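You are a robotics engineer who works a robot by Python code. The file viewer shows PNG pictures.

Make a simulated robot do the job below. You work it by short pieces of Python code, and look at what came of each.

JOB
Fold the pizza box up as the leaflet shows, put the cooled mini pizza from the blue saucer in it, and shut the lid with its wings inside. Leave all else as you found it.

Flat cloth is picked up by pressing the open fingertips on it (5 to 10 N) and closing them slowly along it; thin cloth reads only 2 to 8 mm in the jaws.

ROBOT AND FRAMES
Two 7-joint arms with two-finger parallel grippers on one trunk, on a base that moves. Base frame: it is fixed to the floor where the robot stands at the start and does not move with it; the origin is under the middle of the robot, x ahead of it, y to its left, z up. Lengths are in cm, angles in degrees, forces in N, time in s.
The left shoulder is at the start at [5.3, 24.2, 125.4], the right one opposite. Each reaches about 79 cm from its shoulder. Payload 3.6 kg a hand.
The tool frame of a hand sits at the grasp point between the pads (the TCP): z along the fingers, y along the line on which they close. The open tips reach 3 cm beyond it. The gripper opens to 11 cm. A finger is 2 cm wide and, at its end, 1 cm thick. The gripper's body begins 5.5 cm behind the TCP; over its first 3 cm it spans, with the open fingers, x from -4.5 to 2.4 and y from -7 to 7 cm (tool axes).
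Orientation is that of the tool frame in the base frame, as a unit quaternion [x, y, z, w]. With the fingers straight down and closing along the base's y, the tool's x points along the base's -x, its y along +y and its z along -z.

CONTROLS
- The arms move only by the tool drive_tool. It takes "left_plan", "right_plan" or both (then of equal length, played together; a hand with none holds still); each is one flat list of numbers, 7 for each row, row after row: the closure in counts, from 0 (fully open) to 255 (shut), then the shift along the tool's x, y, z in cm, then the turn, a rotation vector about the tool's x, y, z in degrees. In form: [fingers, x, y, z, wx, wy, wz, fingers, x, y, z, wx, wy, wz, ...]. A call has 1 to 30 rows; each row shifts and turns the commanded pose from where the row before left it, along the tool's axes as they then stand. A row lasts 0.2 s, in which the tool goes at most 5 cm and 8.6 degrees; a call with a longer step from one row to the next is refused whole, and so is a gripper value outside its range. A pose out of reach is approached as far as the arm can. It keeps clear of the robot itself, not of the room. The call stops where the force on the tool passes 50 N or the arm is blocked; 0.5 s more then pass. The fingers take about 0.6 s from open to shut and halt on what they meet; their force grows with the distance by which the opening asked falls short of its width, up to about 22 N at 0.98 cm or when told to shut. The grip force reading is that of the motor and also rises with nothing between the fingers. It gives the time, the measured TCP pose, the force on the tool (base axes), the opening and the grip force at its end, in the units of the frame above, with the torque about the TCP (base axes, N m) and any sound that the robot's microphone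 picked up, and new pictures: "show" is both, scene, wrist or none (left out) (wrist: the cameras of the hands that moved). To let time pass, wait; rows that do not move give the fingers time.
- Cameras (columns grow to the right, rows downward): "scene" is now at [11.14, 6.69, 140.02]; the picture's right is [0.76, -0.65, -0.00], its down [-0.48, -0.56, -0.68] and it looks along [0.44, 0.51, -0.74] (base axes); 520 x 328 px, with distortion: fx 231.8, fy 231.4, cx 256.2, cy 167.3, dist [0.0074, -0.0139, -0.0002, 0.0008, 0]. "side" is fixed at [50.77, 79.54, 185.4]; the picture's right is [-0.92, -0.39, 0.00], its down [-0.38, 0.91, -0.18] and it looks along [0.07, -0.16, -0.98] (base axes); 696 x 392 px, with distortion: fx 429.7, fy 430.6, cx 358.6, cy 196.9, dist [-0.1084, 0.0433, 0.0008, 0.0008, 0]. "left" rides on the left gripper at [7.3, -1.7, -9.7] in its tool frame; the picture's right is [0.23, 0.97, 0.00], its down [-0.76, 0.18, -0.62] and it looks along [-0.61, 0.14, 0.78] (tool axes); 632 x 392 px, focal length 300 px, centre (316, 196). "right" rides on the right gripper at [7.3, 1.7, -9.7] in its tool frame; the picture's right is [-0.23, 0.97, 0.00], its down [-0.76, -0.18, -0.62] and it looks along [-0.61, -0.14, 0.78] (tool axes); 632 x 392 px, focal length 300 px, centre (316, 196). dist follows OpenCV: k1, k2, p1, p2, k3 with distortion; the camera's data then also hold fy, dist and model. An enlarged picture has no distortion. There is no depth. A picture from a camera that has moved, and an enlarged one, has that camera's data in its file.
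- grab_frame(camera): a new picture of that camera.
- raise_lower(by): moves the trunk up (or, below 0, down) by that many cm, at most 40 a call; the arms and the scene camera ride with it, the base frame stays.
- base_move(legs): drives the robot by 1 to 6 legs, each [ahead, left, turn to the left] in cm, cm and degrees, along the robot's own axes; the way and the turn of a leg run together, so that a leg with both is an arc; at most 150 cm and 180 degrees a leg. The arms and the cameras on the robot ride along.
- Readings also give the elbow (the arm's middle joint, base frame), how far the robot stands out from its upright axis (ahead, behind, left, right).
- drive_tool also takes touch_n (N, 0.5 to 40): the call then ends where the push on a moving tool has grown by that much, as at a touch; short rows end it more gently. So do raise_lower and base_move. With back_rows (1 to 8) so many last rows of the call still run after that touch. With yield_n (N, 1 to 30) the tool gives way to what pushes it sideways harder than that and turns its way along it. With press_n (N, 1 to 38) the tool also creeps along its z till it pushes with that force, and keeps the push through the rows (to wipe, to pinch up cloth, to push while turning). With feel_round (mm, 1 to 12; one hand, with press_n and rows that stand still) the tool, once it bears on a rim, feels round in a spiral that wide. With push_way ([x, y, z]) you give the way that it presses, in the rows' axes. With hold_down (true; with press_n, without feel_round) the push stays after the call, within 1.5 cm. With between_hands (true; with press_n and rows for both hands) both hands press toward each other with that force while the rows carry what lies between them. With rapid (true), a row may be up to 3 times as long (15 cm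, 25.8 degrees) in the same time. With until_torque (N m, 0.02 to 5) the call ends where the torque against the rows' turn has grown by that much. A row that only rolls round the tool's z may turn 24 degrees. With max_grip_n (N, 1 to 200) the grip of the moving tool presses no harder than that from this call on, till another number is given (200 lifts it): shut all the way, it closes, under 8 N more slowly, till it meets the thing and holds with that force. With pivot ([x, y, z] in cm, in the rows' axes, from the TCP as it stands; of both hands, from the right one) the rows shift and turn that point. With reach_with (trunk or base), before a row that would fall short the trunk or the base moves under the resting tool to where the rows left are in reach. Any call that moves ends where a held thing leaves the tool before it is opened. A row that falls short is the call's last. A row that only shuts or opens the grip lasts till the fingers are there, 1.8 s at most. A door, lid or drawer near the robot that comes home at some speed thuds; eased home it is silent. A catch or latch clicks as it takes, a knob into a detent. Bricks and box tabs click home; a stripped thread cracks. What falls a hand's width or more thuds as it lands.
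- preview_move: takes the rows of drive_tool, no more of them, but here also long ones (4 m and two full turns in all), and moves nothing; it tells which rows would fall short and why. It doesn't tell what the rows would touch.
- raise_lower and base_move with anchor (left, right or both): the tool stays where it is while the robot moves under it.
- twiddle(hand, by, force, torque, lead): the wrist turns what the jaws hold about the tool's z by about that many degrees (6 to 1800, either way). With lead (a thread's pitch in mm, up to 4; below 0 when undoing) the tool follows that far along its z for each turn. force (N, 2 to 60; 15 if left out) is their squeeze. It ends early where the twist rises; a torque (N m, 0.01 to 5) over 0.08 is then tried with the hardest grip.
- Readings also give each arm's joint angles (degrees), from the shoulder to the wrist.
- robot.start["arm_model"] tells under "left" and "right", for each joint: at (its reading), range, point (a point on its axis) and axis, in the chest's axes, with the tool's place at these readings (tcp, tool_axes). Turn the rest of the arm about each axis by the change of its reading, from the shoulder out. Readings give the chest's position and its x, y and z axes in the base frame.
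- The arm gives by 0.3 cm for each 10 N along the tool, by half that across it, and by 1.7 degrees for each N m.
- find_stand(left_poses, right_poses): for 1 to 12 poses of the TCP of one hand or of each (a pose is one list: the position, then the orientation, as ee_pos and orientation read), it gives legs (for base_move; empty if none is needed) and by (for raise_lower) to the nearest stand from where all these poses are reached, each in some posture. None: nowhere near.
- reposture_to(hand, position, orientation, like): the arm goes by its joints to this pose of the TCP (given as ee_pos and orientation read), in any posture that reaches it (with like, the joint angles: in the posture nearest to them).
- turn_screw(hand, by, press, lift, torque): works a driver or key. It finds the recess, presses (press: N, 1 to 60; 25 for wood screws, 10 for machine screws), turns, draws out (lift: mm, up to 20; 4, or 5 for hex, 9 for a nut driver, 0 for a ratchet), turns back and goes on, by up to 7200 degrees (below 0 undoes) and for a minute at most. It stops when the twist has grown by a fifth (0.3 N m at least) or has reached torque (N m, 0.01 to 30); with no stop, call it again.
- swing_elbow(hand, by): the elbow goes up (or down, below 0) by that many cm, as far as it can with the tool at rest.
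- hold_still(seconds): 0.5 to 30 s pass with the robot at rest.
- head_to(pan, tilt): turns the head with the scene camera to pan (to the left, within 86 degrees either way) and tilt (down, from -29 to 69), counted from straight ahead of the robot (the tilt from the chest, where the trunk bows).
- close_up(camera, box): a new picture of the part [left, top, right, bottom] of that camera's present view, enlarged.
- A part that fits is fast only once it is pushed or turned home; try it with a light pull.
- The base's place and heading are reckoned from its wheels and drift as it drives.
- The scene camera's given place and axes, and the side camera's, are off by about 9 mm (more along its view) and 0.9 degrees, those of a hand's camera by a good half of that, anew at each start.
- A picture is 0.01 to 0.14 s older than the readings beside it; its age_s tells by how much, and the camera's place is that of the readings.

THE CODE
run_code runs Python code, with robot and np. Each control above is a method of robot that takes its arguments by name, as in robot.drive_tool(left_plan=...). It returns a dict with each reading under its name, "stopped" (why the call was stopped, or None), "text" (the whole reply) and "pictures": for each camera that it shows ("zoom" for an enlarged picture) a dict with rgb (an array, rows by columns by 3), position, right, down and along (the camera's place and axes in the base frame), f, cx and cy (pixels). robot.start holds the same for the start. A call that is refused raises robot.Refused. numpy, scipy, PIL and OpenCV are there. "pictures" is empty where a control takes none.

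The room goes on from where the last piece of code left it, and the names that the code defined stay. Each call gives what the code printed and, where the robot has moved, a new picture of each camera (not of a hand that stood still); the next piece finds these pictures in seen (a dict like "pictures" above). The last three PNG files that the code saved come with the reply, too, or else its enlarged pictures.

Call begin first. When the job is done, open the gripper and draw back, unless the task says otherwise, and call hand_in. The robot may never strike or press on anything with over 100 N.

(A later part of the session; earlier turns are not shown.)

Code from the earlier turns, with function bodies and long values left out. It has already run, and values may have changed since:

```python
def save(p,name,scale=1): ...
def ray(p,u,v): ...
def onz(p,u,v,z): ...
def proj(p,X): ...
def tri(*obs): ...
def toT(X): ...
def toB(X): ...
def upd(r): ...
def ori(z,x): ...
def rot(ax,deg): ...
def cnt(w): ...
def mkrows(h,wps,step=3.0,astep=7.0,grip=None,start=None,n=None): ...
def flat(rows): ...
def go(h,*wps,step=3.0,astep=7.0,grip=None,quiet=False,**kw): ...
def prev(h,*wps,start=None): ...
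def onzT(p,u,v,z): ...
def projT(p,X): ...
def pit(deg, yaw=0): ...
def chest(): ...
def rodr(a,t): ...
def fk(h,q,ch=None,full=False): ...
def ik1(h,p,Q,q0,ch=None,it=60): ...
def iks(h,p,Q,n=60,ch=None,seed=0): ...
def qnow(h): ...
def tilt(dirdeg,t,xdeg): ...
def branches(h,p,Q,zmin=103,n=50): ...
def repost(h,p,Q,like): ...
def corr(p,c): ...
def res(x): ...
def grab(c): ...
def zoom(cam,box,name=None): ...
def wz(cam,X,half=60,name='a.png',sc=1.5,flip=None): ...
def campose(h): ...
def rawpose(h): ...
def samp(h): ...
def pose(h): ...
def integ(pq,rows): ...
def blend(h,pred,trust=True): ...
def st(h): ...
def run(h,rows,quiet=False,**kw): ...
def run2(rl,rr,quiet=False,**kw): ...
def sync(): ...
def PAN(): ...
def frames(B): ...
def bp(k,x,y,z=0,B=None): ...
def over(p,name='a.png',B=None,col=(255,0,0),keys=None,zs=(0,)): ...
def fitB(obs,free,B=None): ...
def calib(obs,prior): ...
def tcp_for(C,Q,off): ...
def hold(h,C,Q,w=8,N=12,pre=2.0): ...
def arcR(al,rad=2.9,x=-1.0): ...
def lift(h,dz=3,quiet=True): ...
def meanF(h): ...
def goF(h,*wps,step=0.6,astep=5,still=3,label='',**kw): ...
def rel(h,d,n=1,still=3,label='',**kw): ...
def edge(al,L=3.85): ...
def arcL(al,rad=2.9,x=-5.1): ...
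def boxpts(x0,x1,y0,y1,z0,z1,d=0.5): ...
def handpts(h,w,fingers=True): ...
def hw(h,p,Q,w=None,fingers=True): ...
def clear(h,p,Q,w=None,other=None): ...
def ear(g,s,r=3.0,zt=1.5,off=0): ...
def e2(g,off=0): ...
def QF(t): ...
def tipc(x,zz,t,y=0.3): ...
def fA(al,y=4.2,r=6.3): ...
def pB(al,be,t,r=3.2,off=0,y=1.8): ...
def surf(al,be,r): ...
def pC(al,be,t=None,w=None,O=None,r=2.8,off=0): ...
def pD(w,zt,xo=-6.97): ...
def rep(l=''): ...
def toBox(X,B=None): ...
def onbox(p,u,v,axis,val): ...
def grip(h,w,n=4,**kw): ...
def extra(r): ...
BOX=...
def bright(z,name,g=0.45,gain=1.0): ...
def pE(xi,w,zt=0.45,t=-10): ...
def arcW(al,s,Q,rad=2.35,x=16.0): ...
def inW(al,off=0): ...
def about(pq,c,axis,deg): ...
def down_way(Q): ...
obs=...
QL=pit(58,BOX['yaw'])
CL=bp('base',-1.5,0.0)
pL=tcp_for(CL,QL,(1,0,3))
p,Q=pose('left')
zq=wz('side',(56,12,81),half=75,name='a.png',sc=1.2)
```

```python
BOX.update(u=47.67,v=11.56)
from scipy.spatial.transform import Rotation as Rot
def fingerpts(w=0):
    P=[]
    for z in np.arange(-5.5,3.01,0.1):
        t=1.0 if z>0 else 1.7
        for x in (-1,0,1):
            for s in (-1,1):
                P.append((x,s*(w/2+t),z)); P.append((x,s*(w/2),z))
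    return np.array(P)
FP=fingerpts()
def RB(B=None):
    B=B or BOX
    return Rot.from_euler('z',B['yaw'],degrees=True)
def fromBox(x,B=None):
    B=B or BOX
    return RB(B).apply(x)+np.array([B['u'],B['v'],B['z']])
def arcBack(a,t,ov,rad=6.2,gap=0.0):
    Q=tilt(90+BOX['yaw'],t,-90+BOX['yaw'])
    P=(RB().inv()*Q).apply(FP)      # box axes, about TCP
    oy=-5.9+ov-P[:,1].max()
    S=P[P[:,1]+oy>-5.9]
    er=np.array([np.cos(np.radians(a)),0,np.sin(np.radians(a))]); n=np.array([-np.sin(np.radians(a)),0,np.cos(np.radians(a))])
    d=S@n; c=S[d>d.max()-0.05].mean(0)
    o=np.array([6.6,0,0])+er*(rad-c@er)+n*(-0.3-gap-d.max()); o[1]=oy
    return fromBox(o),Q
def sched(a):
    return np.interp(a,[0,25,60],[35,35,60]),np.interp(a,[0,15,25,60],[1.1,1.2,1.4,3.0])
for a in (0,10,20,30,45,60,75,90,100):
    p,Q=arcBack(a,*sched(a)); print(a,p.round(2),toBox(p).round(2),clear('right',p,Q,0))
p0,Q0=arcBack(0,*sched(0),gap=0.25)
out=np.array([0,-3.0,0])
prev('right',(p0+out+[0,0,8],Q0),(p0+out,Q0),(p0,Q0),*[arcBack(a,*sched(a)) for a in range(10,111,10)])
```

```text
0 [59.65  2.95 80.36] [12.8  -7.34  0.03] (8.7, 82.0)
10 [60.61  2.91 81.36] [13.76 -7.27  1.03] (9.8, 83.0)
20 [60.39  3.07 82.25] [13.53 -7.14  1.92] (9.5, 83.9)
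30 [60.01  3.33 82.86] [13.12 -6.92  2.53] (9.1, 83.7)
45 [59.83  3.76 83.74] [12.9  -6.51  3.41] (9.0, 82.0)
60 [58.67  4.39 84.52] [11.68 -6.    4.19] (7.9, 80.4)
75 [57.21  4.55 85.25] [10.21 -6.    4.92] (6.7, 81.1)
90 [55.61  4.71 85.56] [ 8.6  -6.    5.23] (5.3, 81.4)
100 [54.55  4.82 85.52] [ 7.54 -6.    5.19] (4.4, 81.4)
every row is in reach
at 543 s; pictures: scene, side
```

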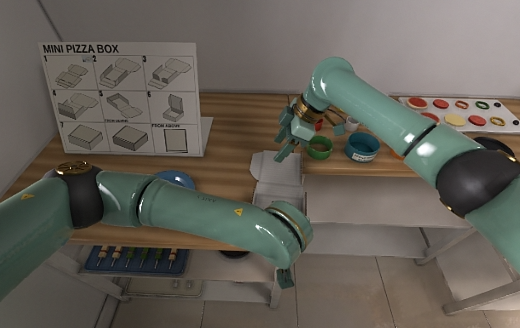

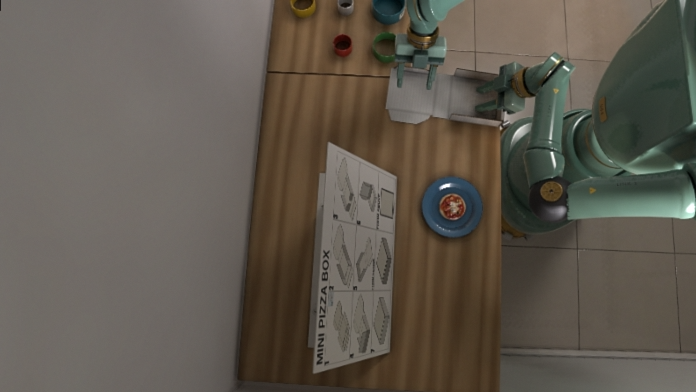

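```python
p0=p0+np.array([0.4,0,0])
go('right',(p0+out+[0,0,9],Q0,255),step=2.0)
go('right',(p0+out+[0,0,0],Q0),step=1.0,touch_n=4)
goF('right',(p0,Q0),step=0.4,touch_n=3)
zq=wz('side',(58,8,81),half=50,name='a.png',sc=1.2)
zr=wz('scene',(58,6,81),half=35,name='b.png',sc=1.2)
```

```text
r t=544.9 p=[60.01 -0.09 88.99] cmd=[60.04 -0.06 89.08] z=[ 0.06  0.57 -0.82] x=[-0.08 -0.82 -0.57] F=[0.03 0.63 0.8 ] w=0.03 gf=15.4 
r t=548.9 p=[60.12 -0.15 79.94] cmd=[60.07 -0.08 80.07] z=[ 0.06  0.57 -0.82] x=[-0.08 -0.82 -0.57] F=[-0.96 -0.27 -0.5 ] w=0.03 gf=16.5 
 r [60.26  3.   80.08] cmd [60.1   2.96 80.1 ] F [ 0.49  0.3  -0.2 ] other [-1.08  1.62 13.74]
at 551 s; pictures: scene, right, side, a.png, b.png
```

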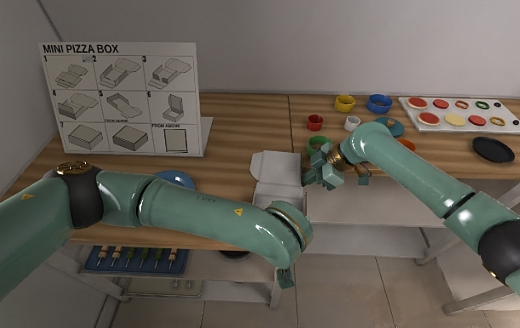

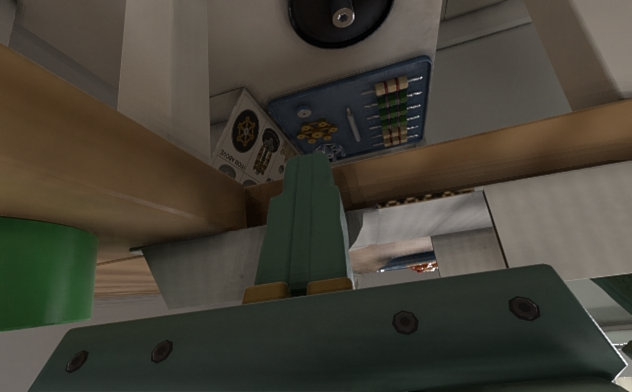

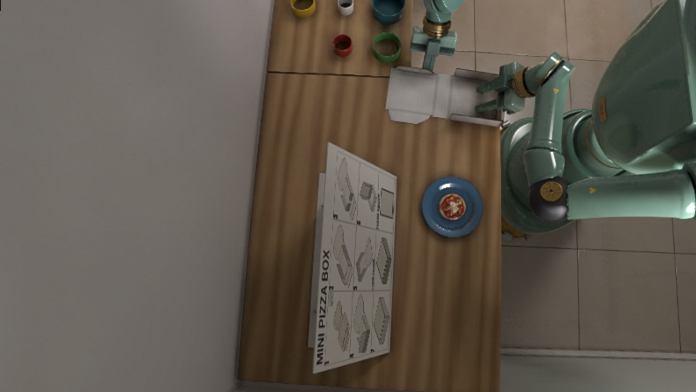

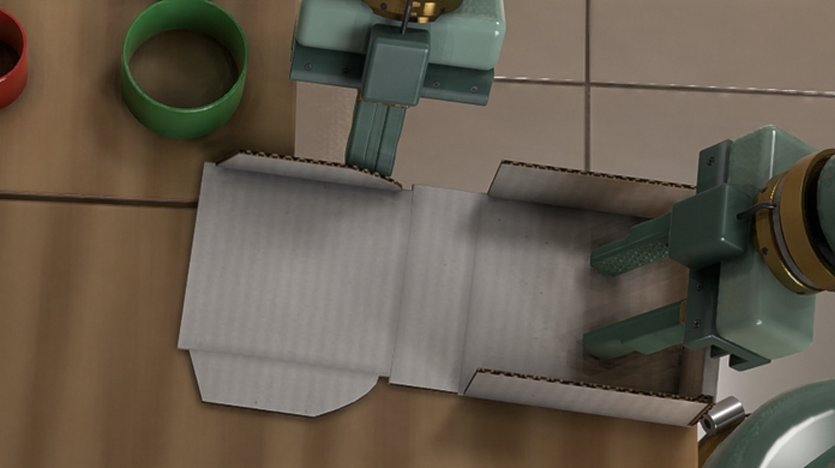

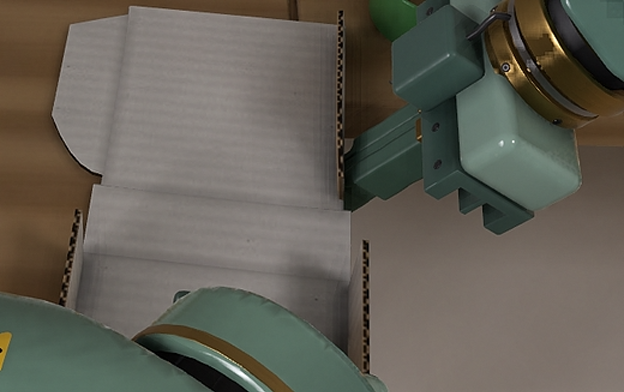

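```python
wps=[arcBack(a,*sched(a)) for a in (8,15,22,30)]
goF('right',*wps,step=0.4,touch_n=8)
zr=wz('scene',(57,9,84),half=45,name='b.png',sc=1.2)
zq=wz('side',(56,10,82),half=55,name='a.png',sc=1.2)
```

```text
r [60.28  3.33 82.85] cmd [60.01  3.33 82.86] F [ 2.55 -4.38 -0.81] other [-1.5   3.86 12.23]
at 554 s; pictures: scene, right, side, b.png, a.png
```

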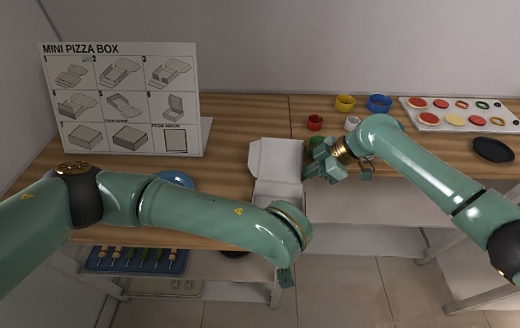

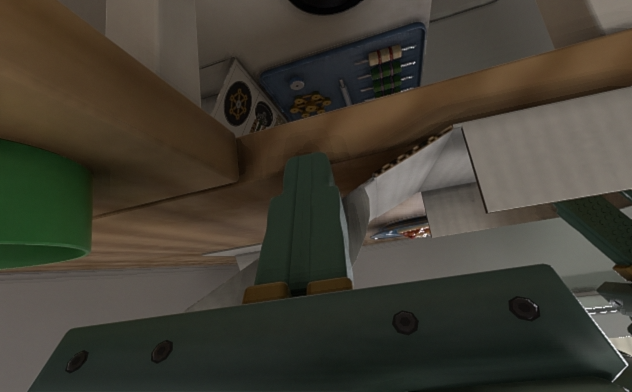

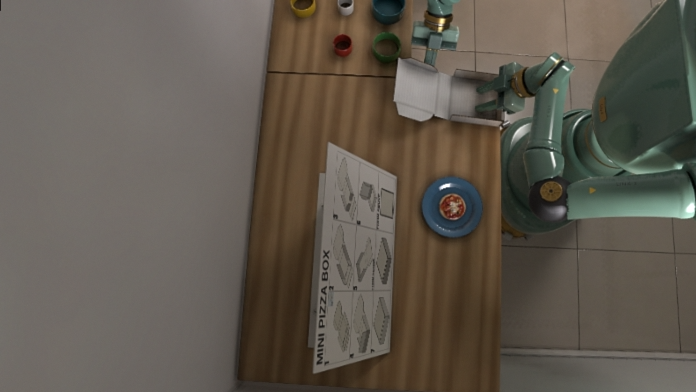

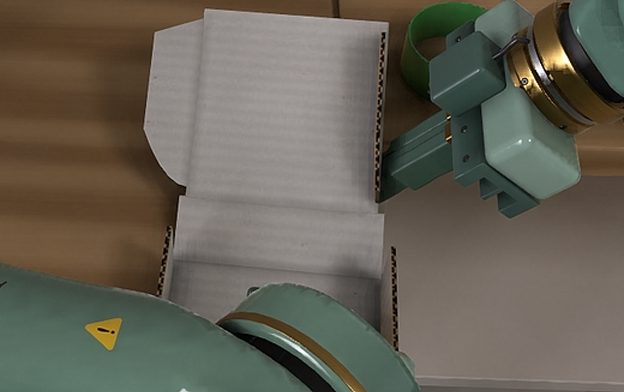

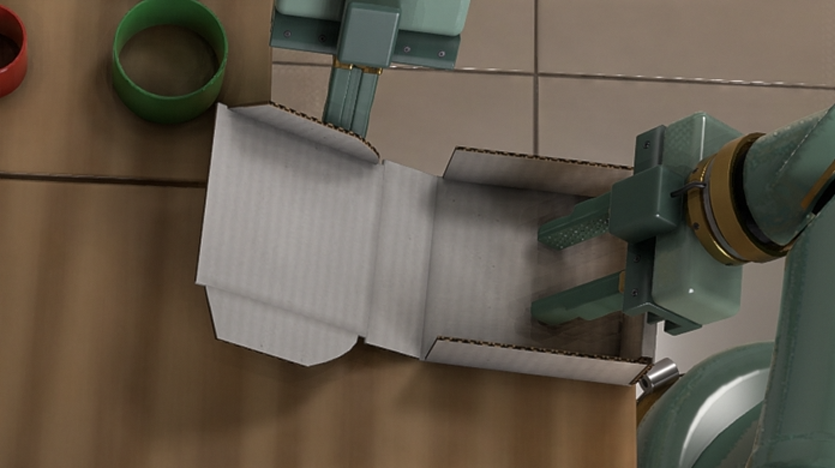

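```python
wps=[arcBack(33,47,1.5),arcBack(38,58,1.9),arcBack(45,60,2.4)]
goF('right',*wps,step=0.4,astep=4,touch_n=6)
wps=[arcBack(55,60,2.9),arcBack(65,60,3.0)]
goF('right',*wps,step=0.4,astep=4,touch_n=6)
zr=wz('scene',(55,10,86),half=50,name='b.png',sc=1.2)
zq=wz('side',(54,10,84),half=55,name='a.png',sc=1.2)
```

```text
r [59.24  3.81 83.69] cmd [59.14  3.74 83.8 ] F [ 2.31 -3.85 -0.07] other [-1.97  5.38 12.01] 
 r [58.42  4.5  84.84] cmd [58.21  4.44 84.8 ] F [ 1.89 -2.38  0.19] other [ 0.01  4.88 12.02]
at 558 s; pictures: scene, right, side, b.png, a.png
```

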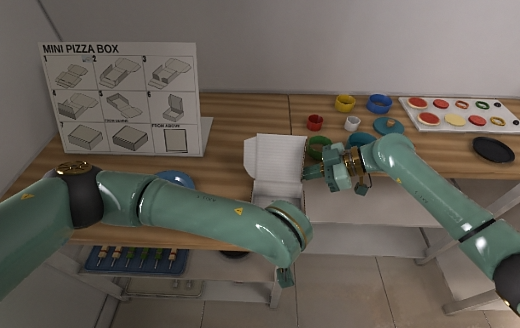

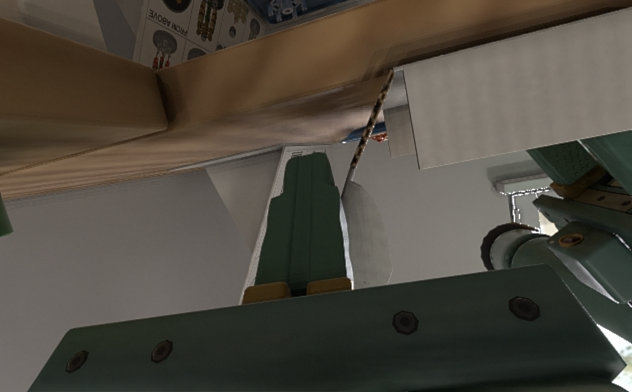

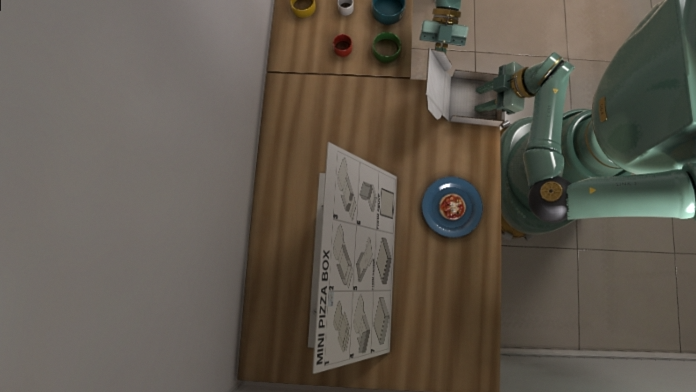

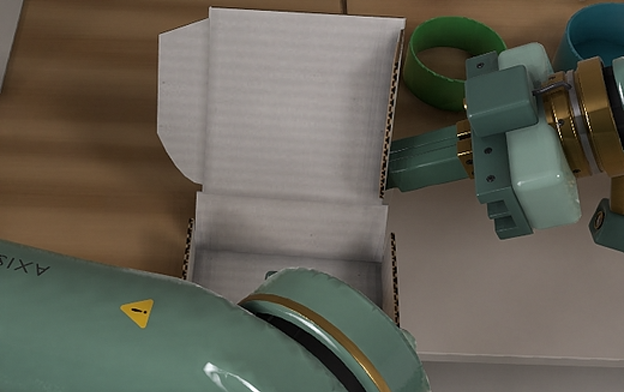

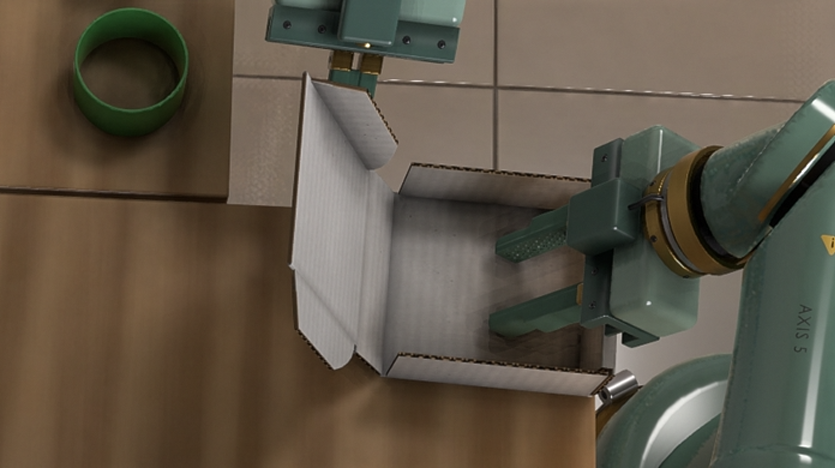

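```python
BOX.update(back=60,lid=10)
obs=[(zq,'sideL',(6.27,10,-0.15),(401,354)),(zq,'sideR',(6.27,-10,-0.15),(411,164)),(zq,'sideL',(-6.43,10,-0.15),(610,372)),(zq,'lid',(22.8,5.75,-0.15),(291,266)),(zq,'lid',(22.8,-5.75,-0.15),(305,73)),
(zr,'lid',(22.8,5.75),(209,7)),(zr,'lid',(22.8,-5.75),(405,17)),(zr,'back',(10.6,6.1),(197,193)),(zr,'back',(10.6,-6.1),(387,206))]
BOX.update(fitB(obs,['u','v','yaw','back','lid']))
over(zq,'a.png'); over(zr,'b.png'); over(seen['right'],'c.png')
```

```text
{'u': 47.9, 'v': 11.47, 'yaw': -2.51, 'back': 62.49, 'lid': -1.7} res [-0.  1.  1. -3.  0.  1.  1.  0.  0.  1.  1. -2. -1. -1. -1.  0.  1. -0.]
at 558 s; pictures: a.png, b.png, c.png
```

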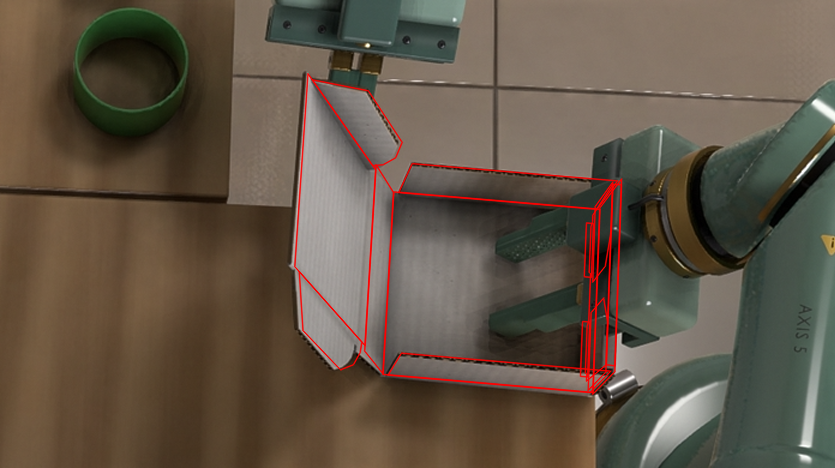

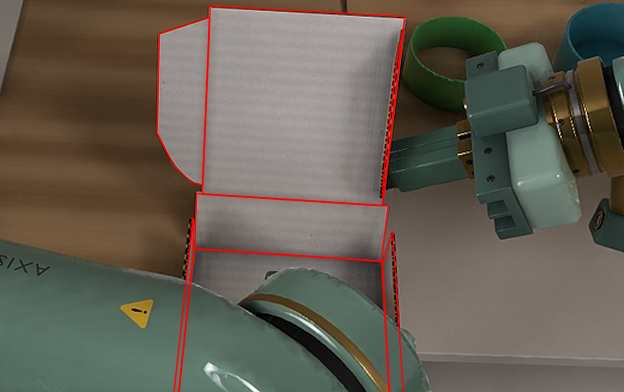

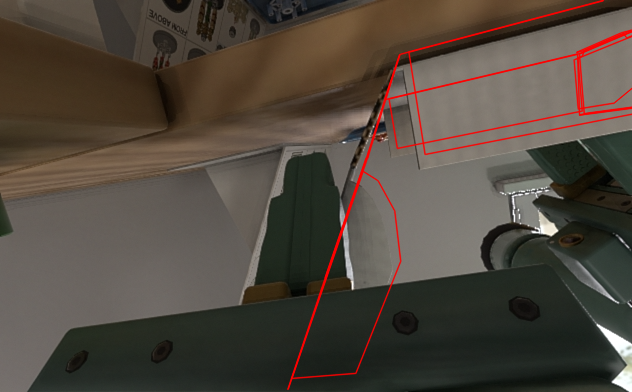

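```python
goF('right',arcBack(70,62,3.0),arcBack(80,62,3.0),step=0.4,astep=4,touch_n=6)
goF('right',arcBack(88,62,3.0),step=0.3,astep=4,touch_n=6)
goF('right',arcBack(96,62,3.0),step=0.2,astep=4,touch_n=5)
zr=wz('scene',(53,11,87),half=50,name='b.png',sc=1.2)
zq=wz('side',(53,10,84),half=40,name='a.png',sc=1.2)
```

```text
r [57.52  5.1  85.36] cmd [57.31  5.03 85.43] F [ 2.44 -3.15  2.02] other [ 1.85  4.48 12.89] 
 r [56.66  5.13 85.64] cmd [56.45  5.07 85.56] F [ 2.34 -3.58  2.83] other [ 1.89  4.48 12.69] 
 r [55.73  5.1  85.64] cmd [55.59  5.11 85.57] F [ 1.98 -4.13  2.82] other [ 2.13  4.85 12.76]
at 563 s; pictures: scene, right, side, b.png, a.png
```

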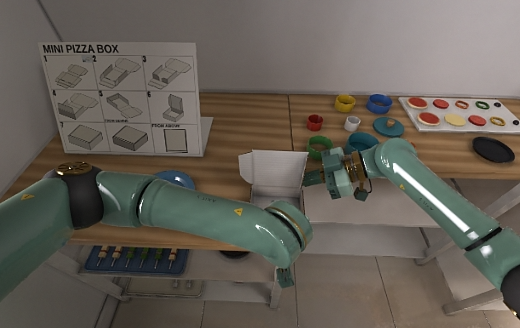

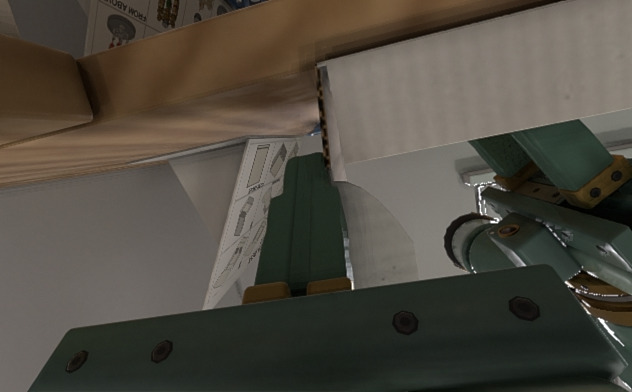

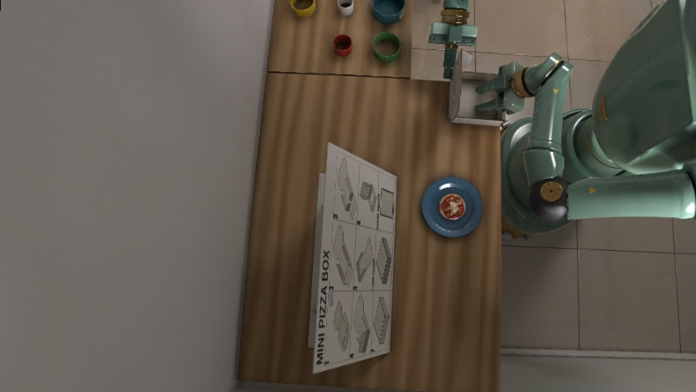

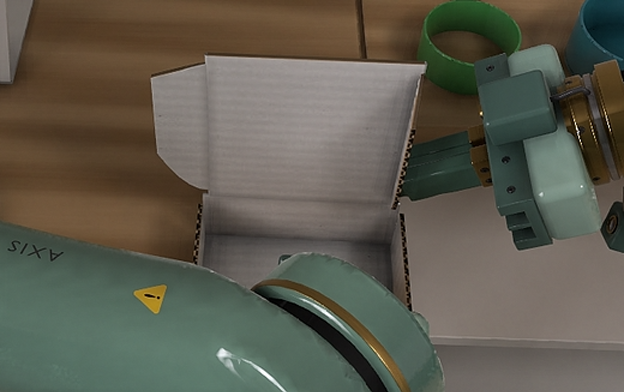

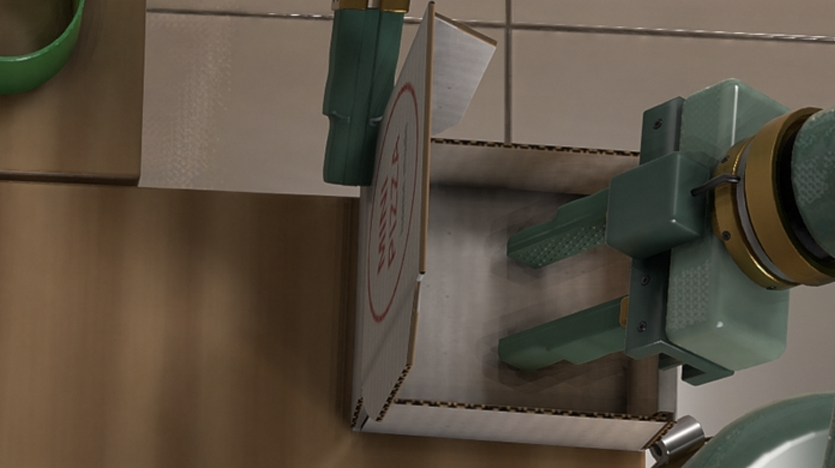

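```python
goF('right',arcBack(96,62,2.6),step=0.2,astep=4,touch_n=5)
goF('right',arcBack(104,62,2.6),step=0.15,astep=4,touch_n=5)
zh=wz('right',fromBox([6.3,-6.15,3]),half=110,name='c.png',sc=1.2)
zr=wz('scene',(53,11,86),half=36,name='b.png',sc=1.4)
zq=wz('side',(53,10,84),half=40,name='a.png',sc=1.2)
```

```text
>> stopped in row 3 (right hand): the force on the tool changed by as much as was asked; the commanded pose now lies on the row's line, as far along as the tool got
 r [55.77  5.16 85.71] cmd [55.76  5.26 85.71] F [ 0.61 -5.38 -0.1 ] other [ 1.89  4.63 11.4 ] STOP
   >> stopped in row 15 (right hand): the force on the tool changed by as much as was asked; the commanded pose now lies on the row's line, as far along as the tool got
 r [54.84  4.81 87.15] cmd [54.84  4.81 87.15] F [ 1.83 -0.81 -0.5 ] other [ 0.46  1.75 12.9 ] STOP
at 568 s; pictures: scene, right, side, c.png, b.png, a.png
```

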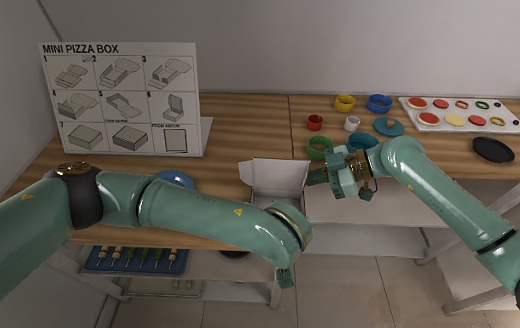

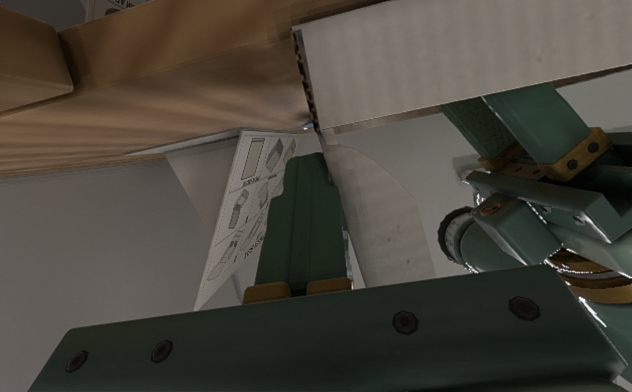

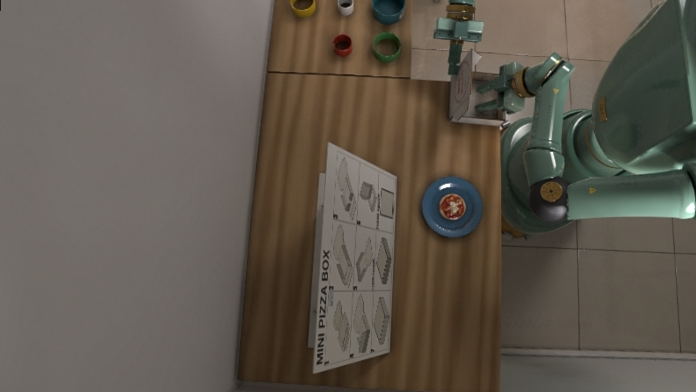

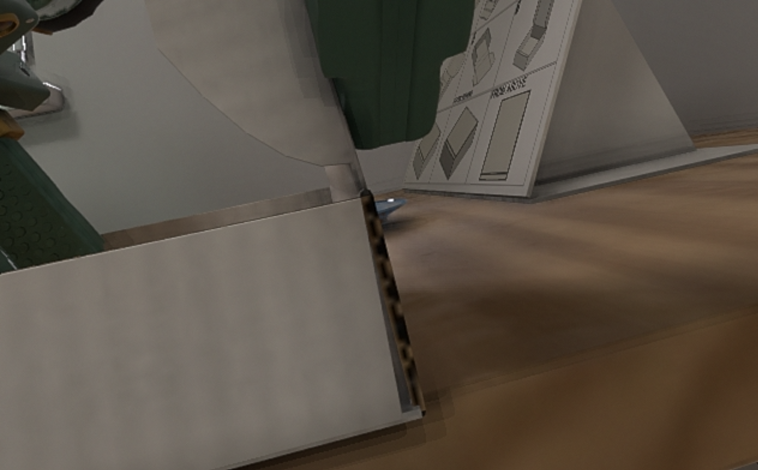

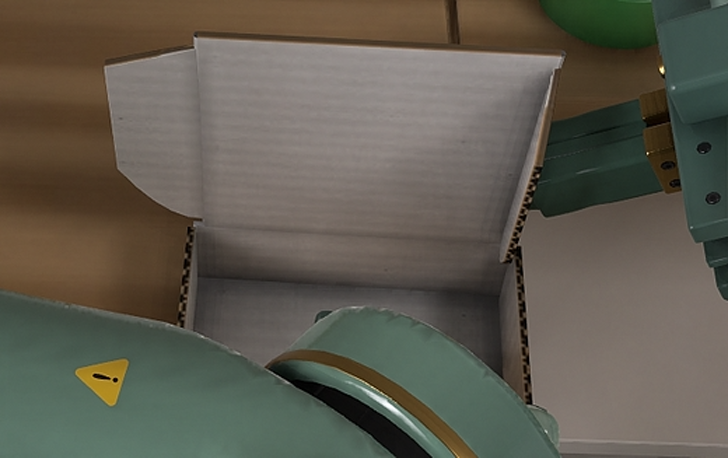

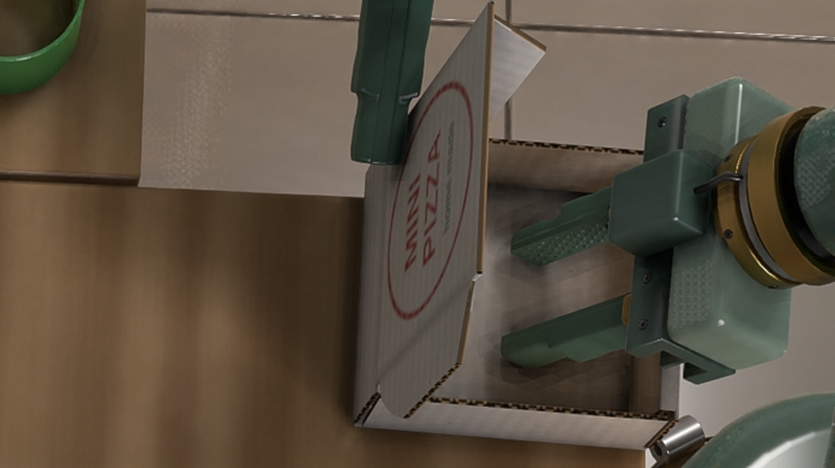

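```python
obs=[(zq,'sideL',(6.27,10,-0.15),(381,397)),(zq,'lid',(22.8,5.75,-0.15),(479,273)),(zq,'lid',(22.8,-5.75,-0.15),(491,3)),(zq,'base',(6.6,6.15,-0.15),(360,424)),
(zr,'lid',(22.8,5.75),(195,37)),(zr,'lid',(22.8,-5.75),(562,56)),(zr,'base',(6.6,6.15),(198,277)),(zr,'sideR',(6.27,-10,-0.15),(518,246)),(zr,'sideL',(6.27,10,-0.15),(190,227))]
BOX.update(back=92,lid=13)
BOX.update(fitB(obs,['u','v','yaw','back','lid']))
def pushBack(a,r=3.3,y=-2.2,t=62,yw=18):
    Q=tilt(90+BOX['yaw']+yw,t,-90+BOX['yaw']+yw)
    P=(RB().inv()*Q).apply(FP[FP[:,2]>2.9])
    er=np.array([np.cos(np.radians(a)),0,np.sin(np.radians(a))]); n=np.array([-np.sin(np.radians(a)),0,np.cos(np.radians(a))])
    c=P[np.argmin(P[:,0])]
    o=np.array([6.6,y,0])+er*r-0.3*n-c
    return fromBox(o),Q
for a in (85,90,100,110): 
    p,Q=pushBack(a); print(a,p.round(2),clear('right',p,Q,0))
print(pose('right')[0])
p1,Q1=pushBack(86,r=4.0,y=-3.6)
goF('right',(p1,Q1),step=0.3,astep=3)
goF('right',pushBack(86),step=0.3)
for a in (90,94,98):
    goF('right',pushBack(a),step=0.1,touch_n=5,label=str(a))
zh=wz('right',fromBox([6.3,-6.15,3]),half=110,name='c.png',sc=1.2)
zr=wz('scene',(53,11,86),half=36,name='b.png',sc=1.4)
zq=wz('side',(53,10,84),half=40,name='a.png',sc=1.2)
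```

```text
{'u': 47.68, 'v': 11.49, 'yaw': -2.03, 'back': 80.22, 'lid': 20.41} res [ 3.  0.  1.  4.  0.  2. -2.  0.  3. -1.  3. -1. -4. -1.  3.  0. -1. -0.]
85 [56.6   6.31 84.12] (7.3, 79.5)
90 [56.32  6.32 84.16] (7.0, 79.6)
100 [55.74  6.34 84.16] (6.4, 79.6)
110 [55.17  6.36 84.06] (5.8, 79.5)
[54.84  4.81 87.15]
 r [56.5   5.08 84.85] cmd [56.53  4.96 84.83] F [ 1.25 -0.45  0.43] other [ 0.09  0.99 13.27] 
 r [56.5   6.53 84.22] cmd [56.54  6.37 84.15] F [ 0.71 -0.09  0.33] other [-0.04  1.33 13.38] 
90 r [56.42  6.59 84.08] cmd [56.34  6.39 84.14] F [ 1.38 -0.12  0.78] other [ 0.14  1.28 13.46] 
94 r [55.99  6.31 84.36] cmd [56.06  6.33 84.22] F [ 1.58 -0.17  0.15] other [-0.15  1.31 13.47] 
98 r [55.79  6.46 84.11] cmd [55.84  6.37 84.15] F [ 2.19  0.02 -0.18] other [-0.27  1.34 13.39]
at 576 s; pictures: scene, right, side, c.png, b.png, a.png
```

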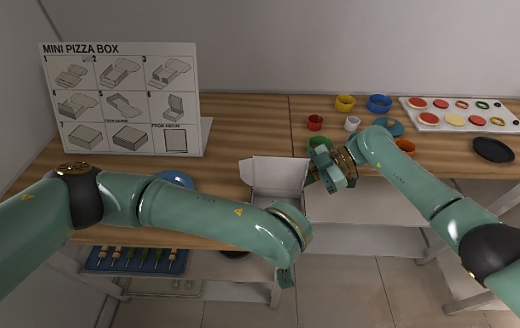

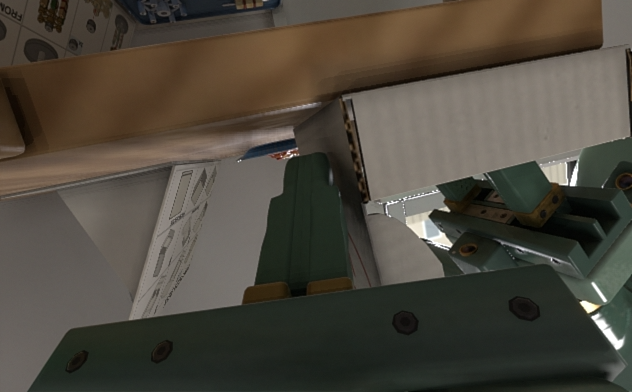

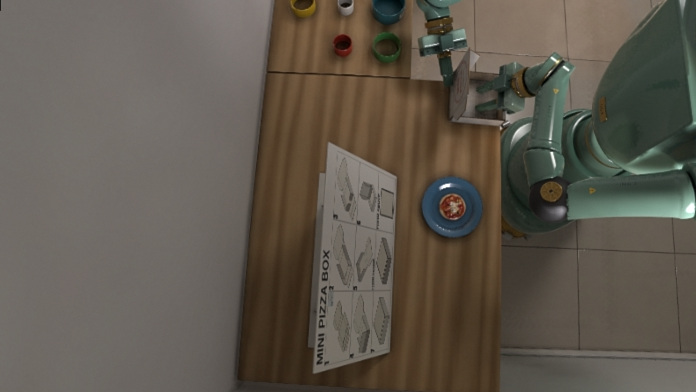

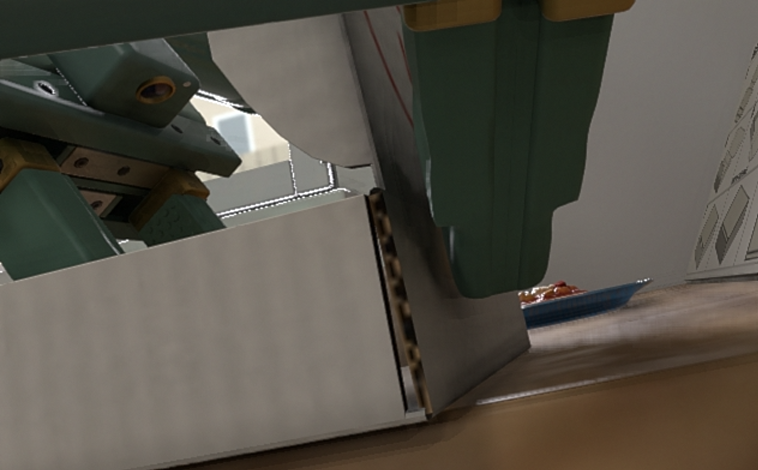

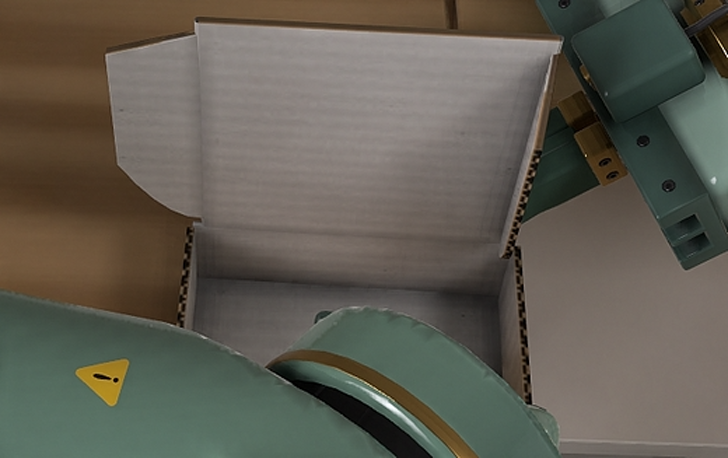

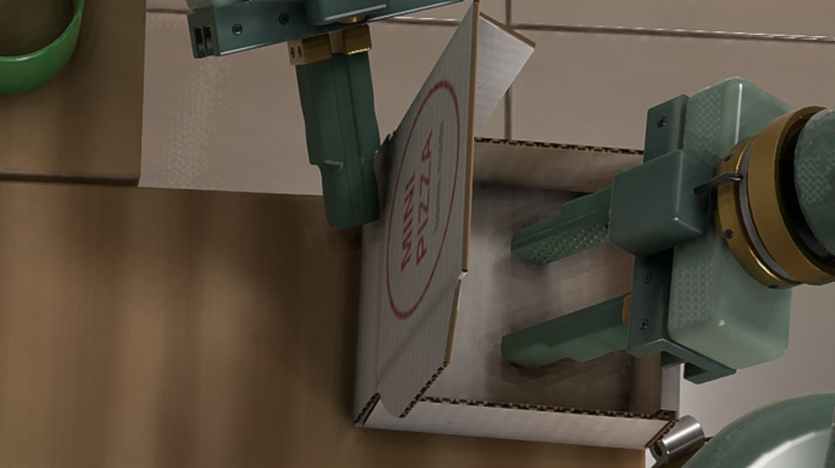

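```python
for a in (102,106,110):
    r=goF('right',pushBack(a),step=0.08,touch_n=4,label=str(a))
zh=wz('right',fromBox([6.3,-6.15,3]),half=110,name='c.png',sc=1.2)
zr=wz('scene',(53,11,86),half=36,name='b.png',sc=1.4)
zq=wz('side',(53,10,84),half=40,name='a.png',sc=1.2)
```

```text
>> stopped in row 3 (right hand): the force on the tool changed by as much as was asked; the commanded pose now lies on the row's line, as far along as the tool got
102 r [55.77  6.45 84.11] cmd [55.71  6.45 84.1 ] F [3.04 0.12 0.3 ] other [-1.    1.03 14.3 ] STOP
   >> stopped in row 4 (right hand): the force on the tool changed by as much as was asked; the commanded pose now lies on the row's line, as far along as the tool got
106 r [55.73  6.42 84.12] cmd [55.66  6.43 84.12] F [ 3.57 -0.19 -0.2 ] other [-0.33  1.09 13.9 ] STOP
   >> stopped in row 6 (right hand): the force on the tool changed by as much as was asked; the commanded pose now lies on the row's line, as far along as the tool got
110 r [55.84  6.34 84.28] cmd [55.76  6.33 84.27] F [4.26 0.51 0.4 ] other [-1.54  0.16 11.3 ] STOP
at 581 s; pictures: scene, side, c.png, b.png, a.png
```

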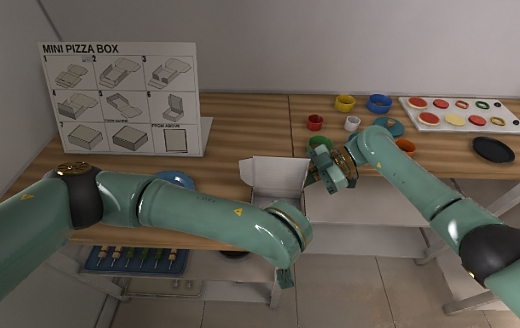

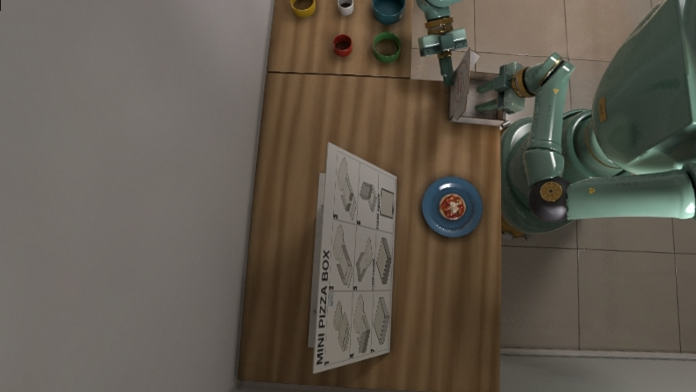

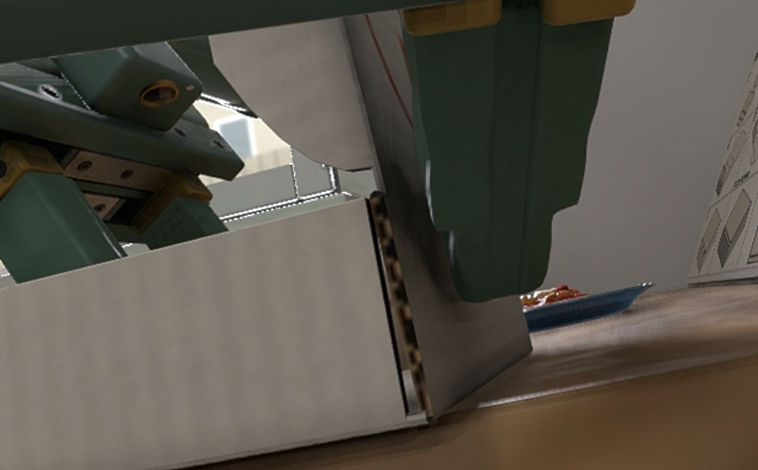

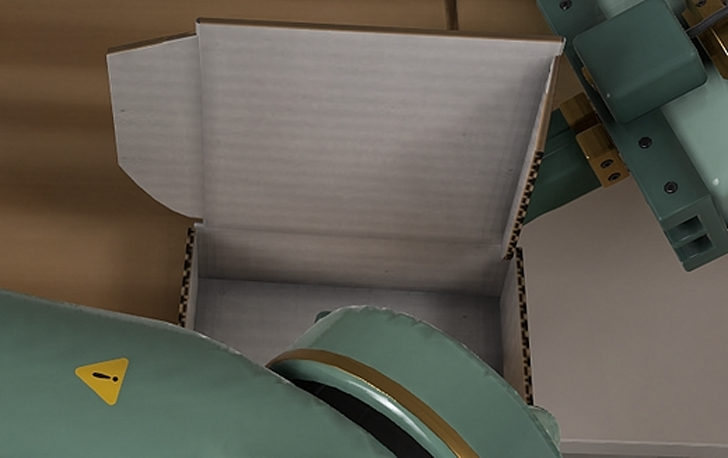

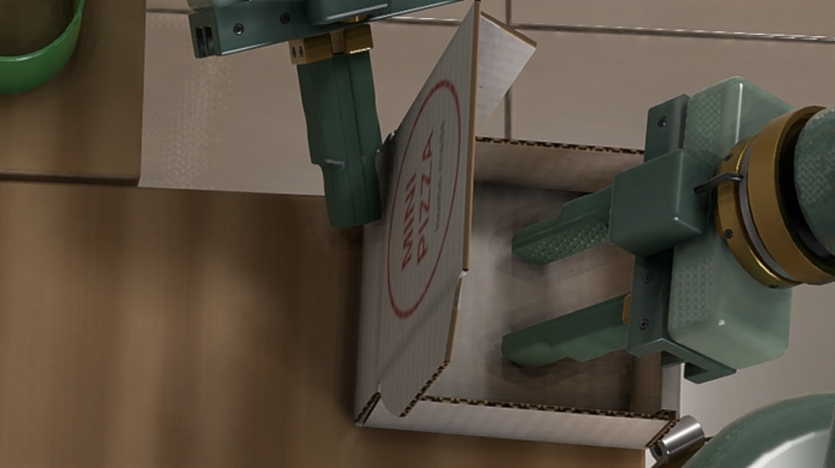

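```python
for i in range(3):
    r=robot.hold_still(seconds=30); upd(r); print(meanF('right'),meanF('left'))
sync()
for d in (0.15,0.15,0.2,0.3):
    rel('right',(d,0,0),n=2)
zh=wz('right',fromBox([6.3,-6.15,3]),half=110,name='c.png',sc=1.2)
zr=wz('scene',(53,11,86),half=36,name='b.png',sc=1.4)
zq=wz('side',(53,10,84),half=40,name='a.png',sc=1.2)
```

```text
[3.05 0.02 1.75] [-1.51 -0.01 13.34]
[ 2.7  -0.17  1.19] [-2.1   0.05 13.43]
[ 2.63 -0.25  0.82] [-2.32  0.1  13.44]
 r [55.99  6.43 84.14] F [ 1.7  -1.48 -0.26] other [-2.46  0.43 13.37] 
 r [55.99  6.38 84.05] F [ 1.04  0.23 -0.02] other [-1.91 -0.14 13.47] 
 r [56.15  6.45 84.12] F [ 0.94 -0.3  -0.26] other [-2.41  0.01 13.49] 
 r [56.43  6.47 84.15] F [ 0.4   0.03 -0.36] other [-2.25 -0.14 13.56]
at 675 s; pictures: scene, right, side, c.png, b.png, a.png
```

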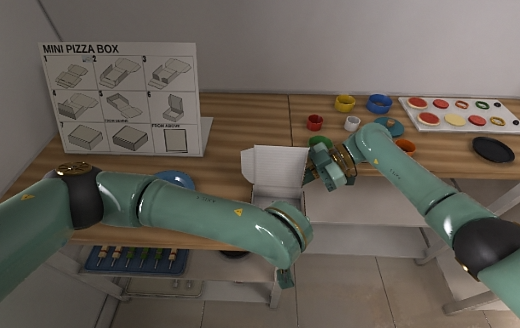

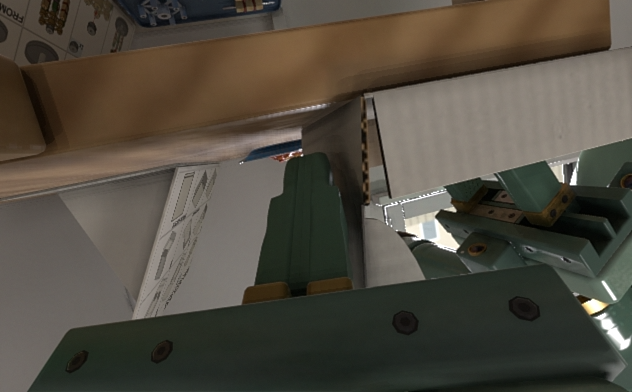

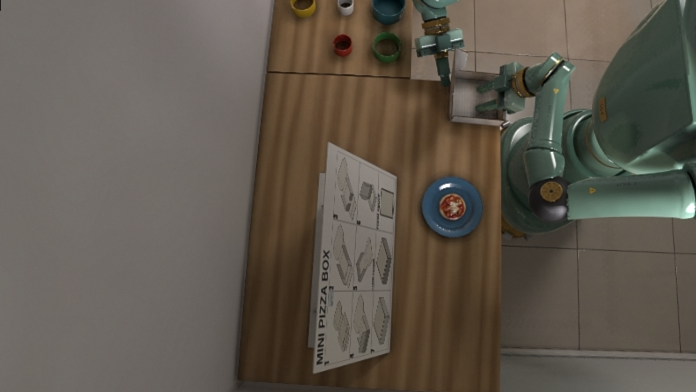

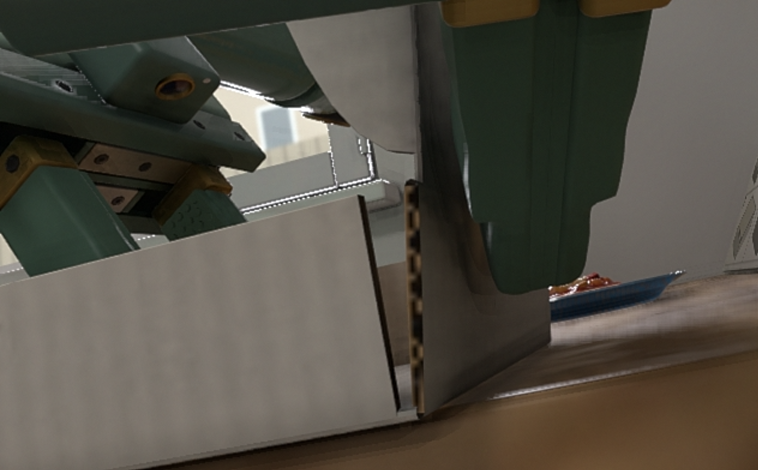

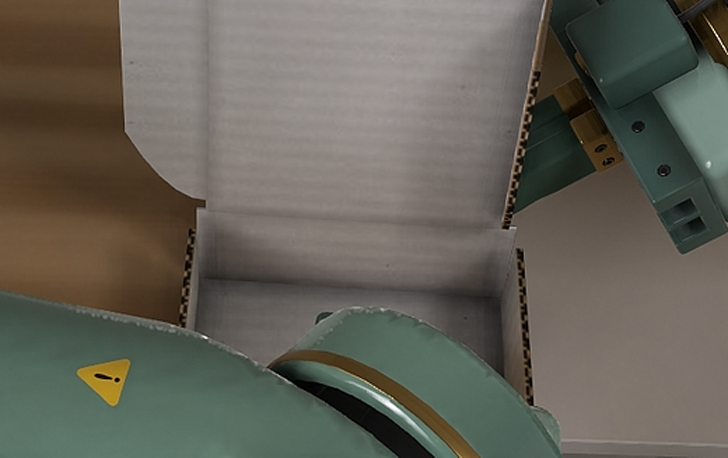

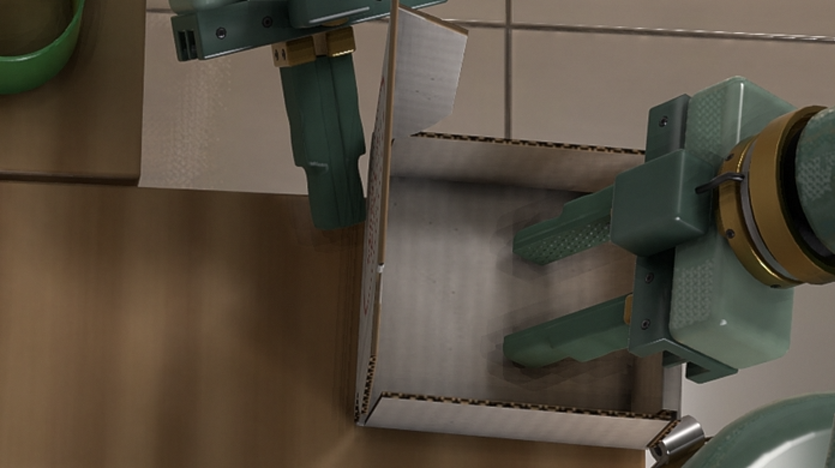

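```python
for d in (0.3,0.3,0.4,0.6):
    rel('right',(d,-0.1,0),n=2)
zh=wz('right',fromBox([6.3,-6.15,3]),half=110,name='c.png',sc=1.2)
zr=wz('scene',(53,11,88),half=45,name='b.png',sc=1.4)
zq=wz('side',(53,10,86),half=45,name='a.png',sc=1.2)
```

```text
r [56.79  6.28 84.05] F [ 0.02 -0.09 -0.51] other [-1.83 -0.26 13.28] 
 r [57.24  6.22 84.18] F [ 0.43 -0.13  0.02] other [-1.56 -0.01 13.23] 
 r [57.7   6.1  84.02] F [-0.18 -0.23  0.16] other [-1.83 -0.08 13.46] 
 r [58.34  6.04 84.13] F [ 0.1  -0.11 -0.03] other [-1.51  0.09 13.38]
at 680 s; pictures: scene, right, side, c.png, b.png, a.png
```

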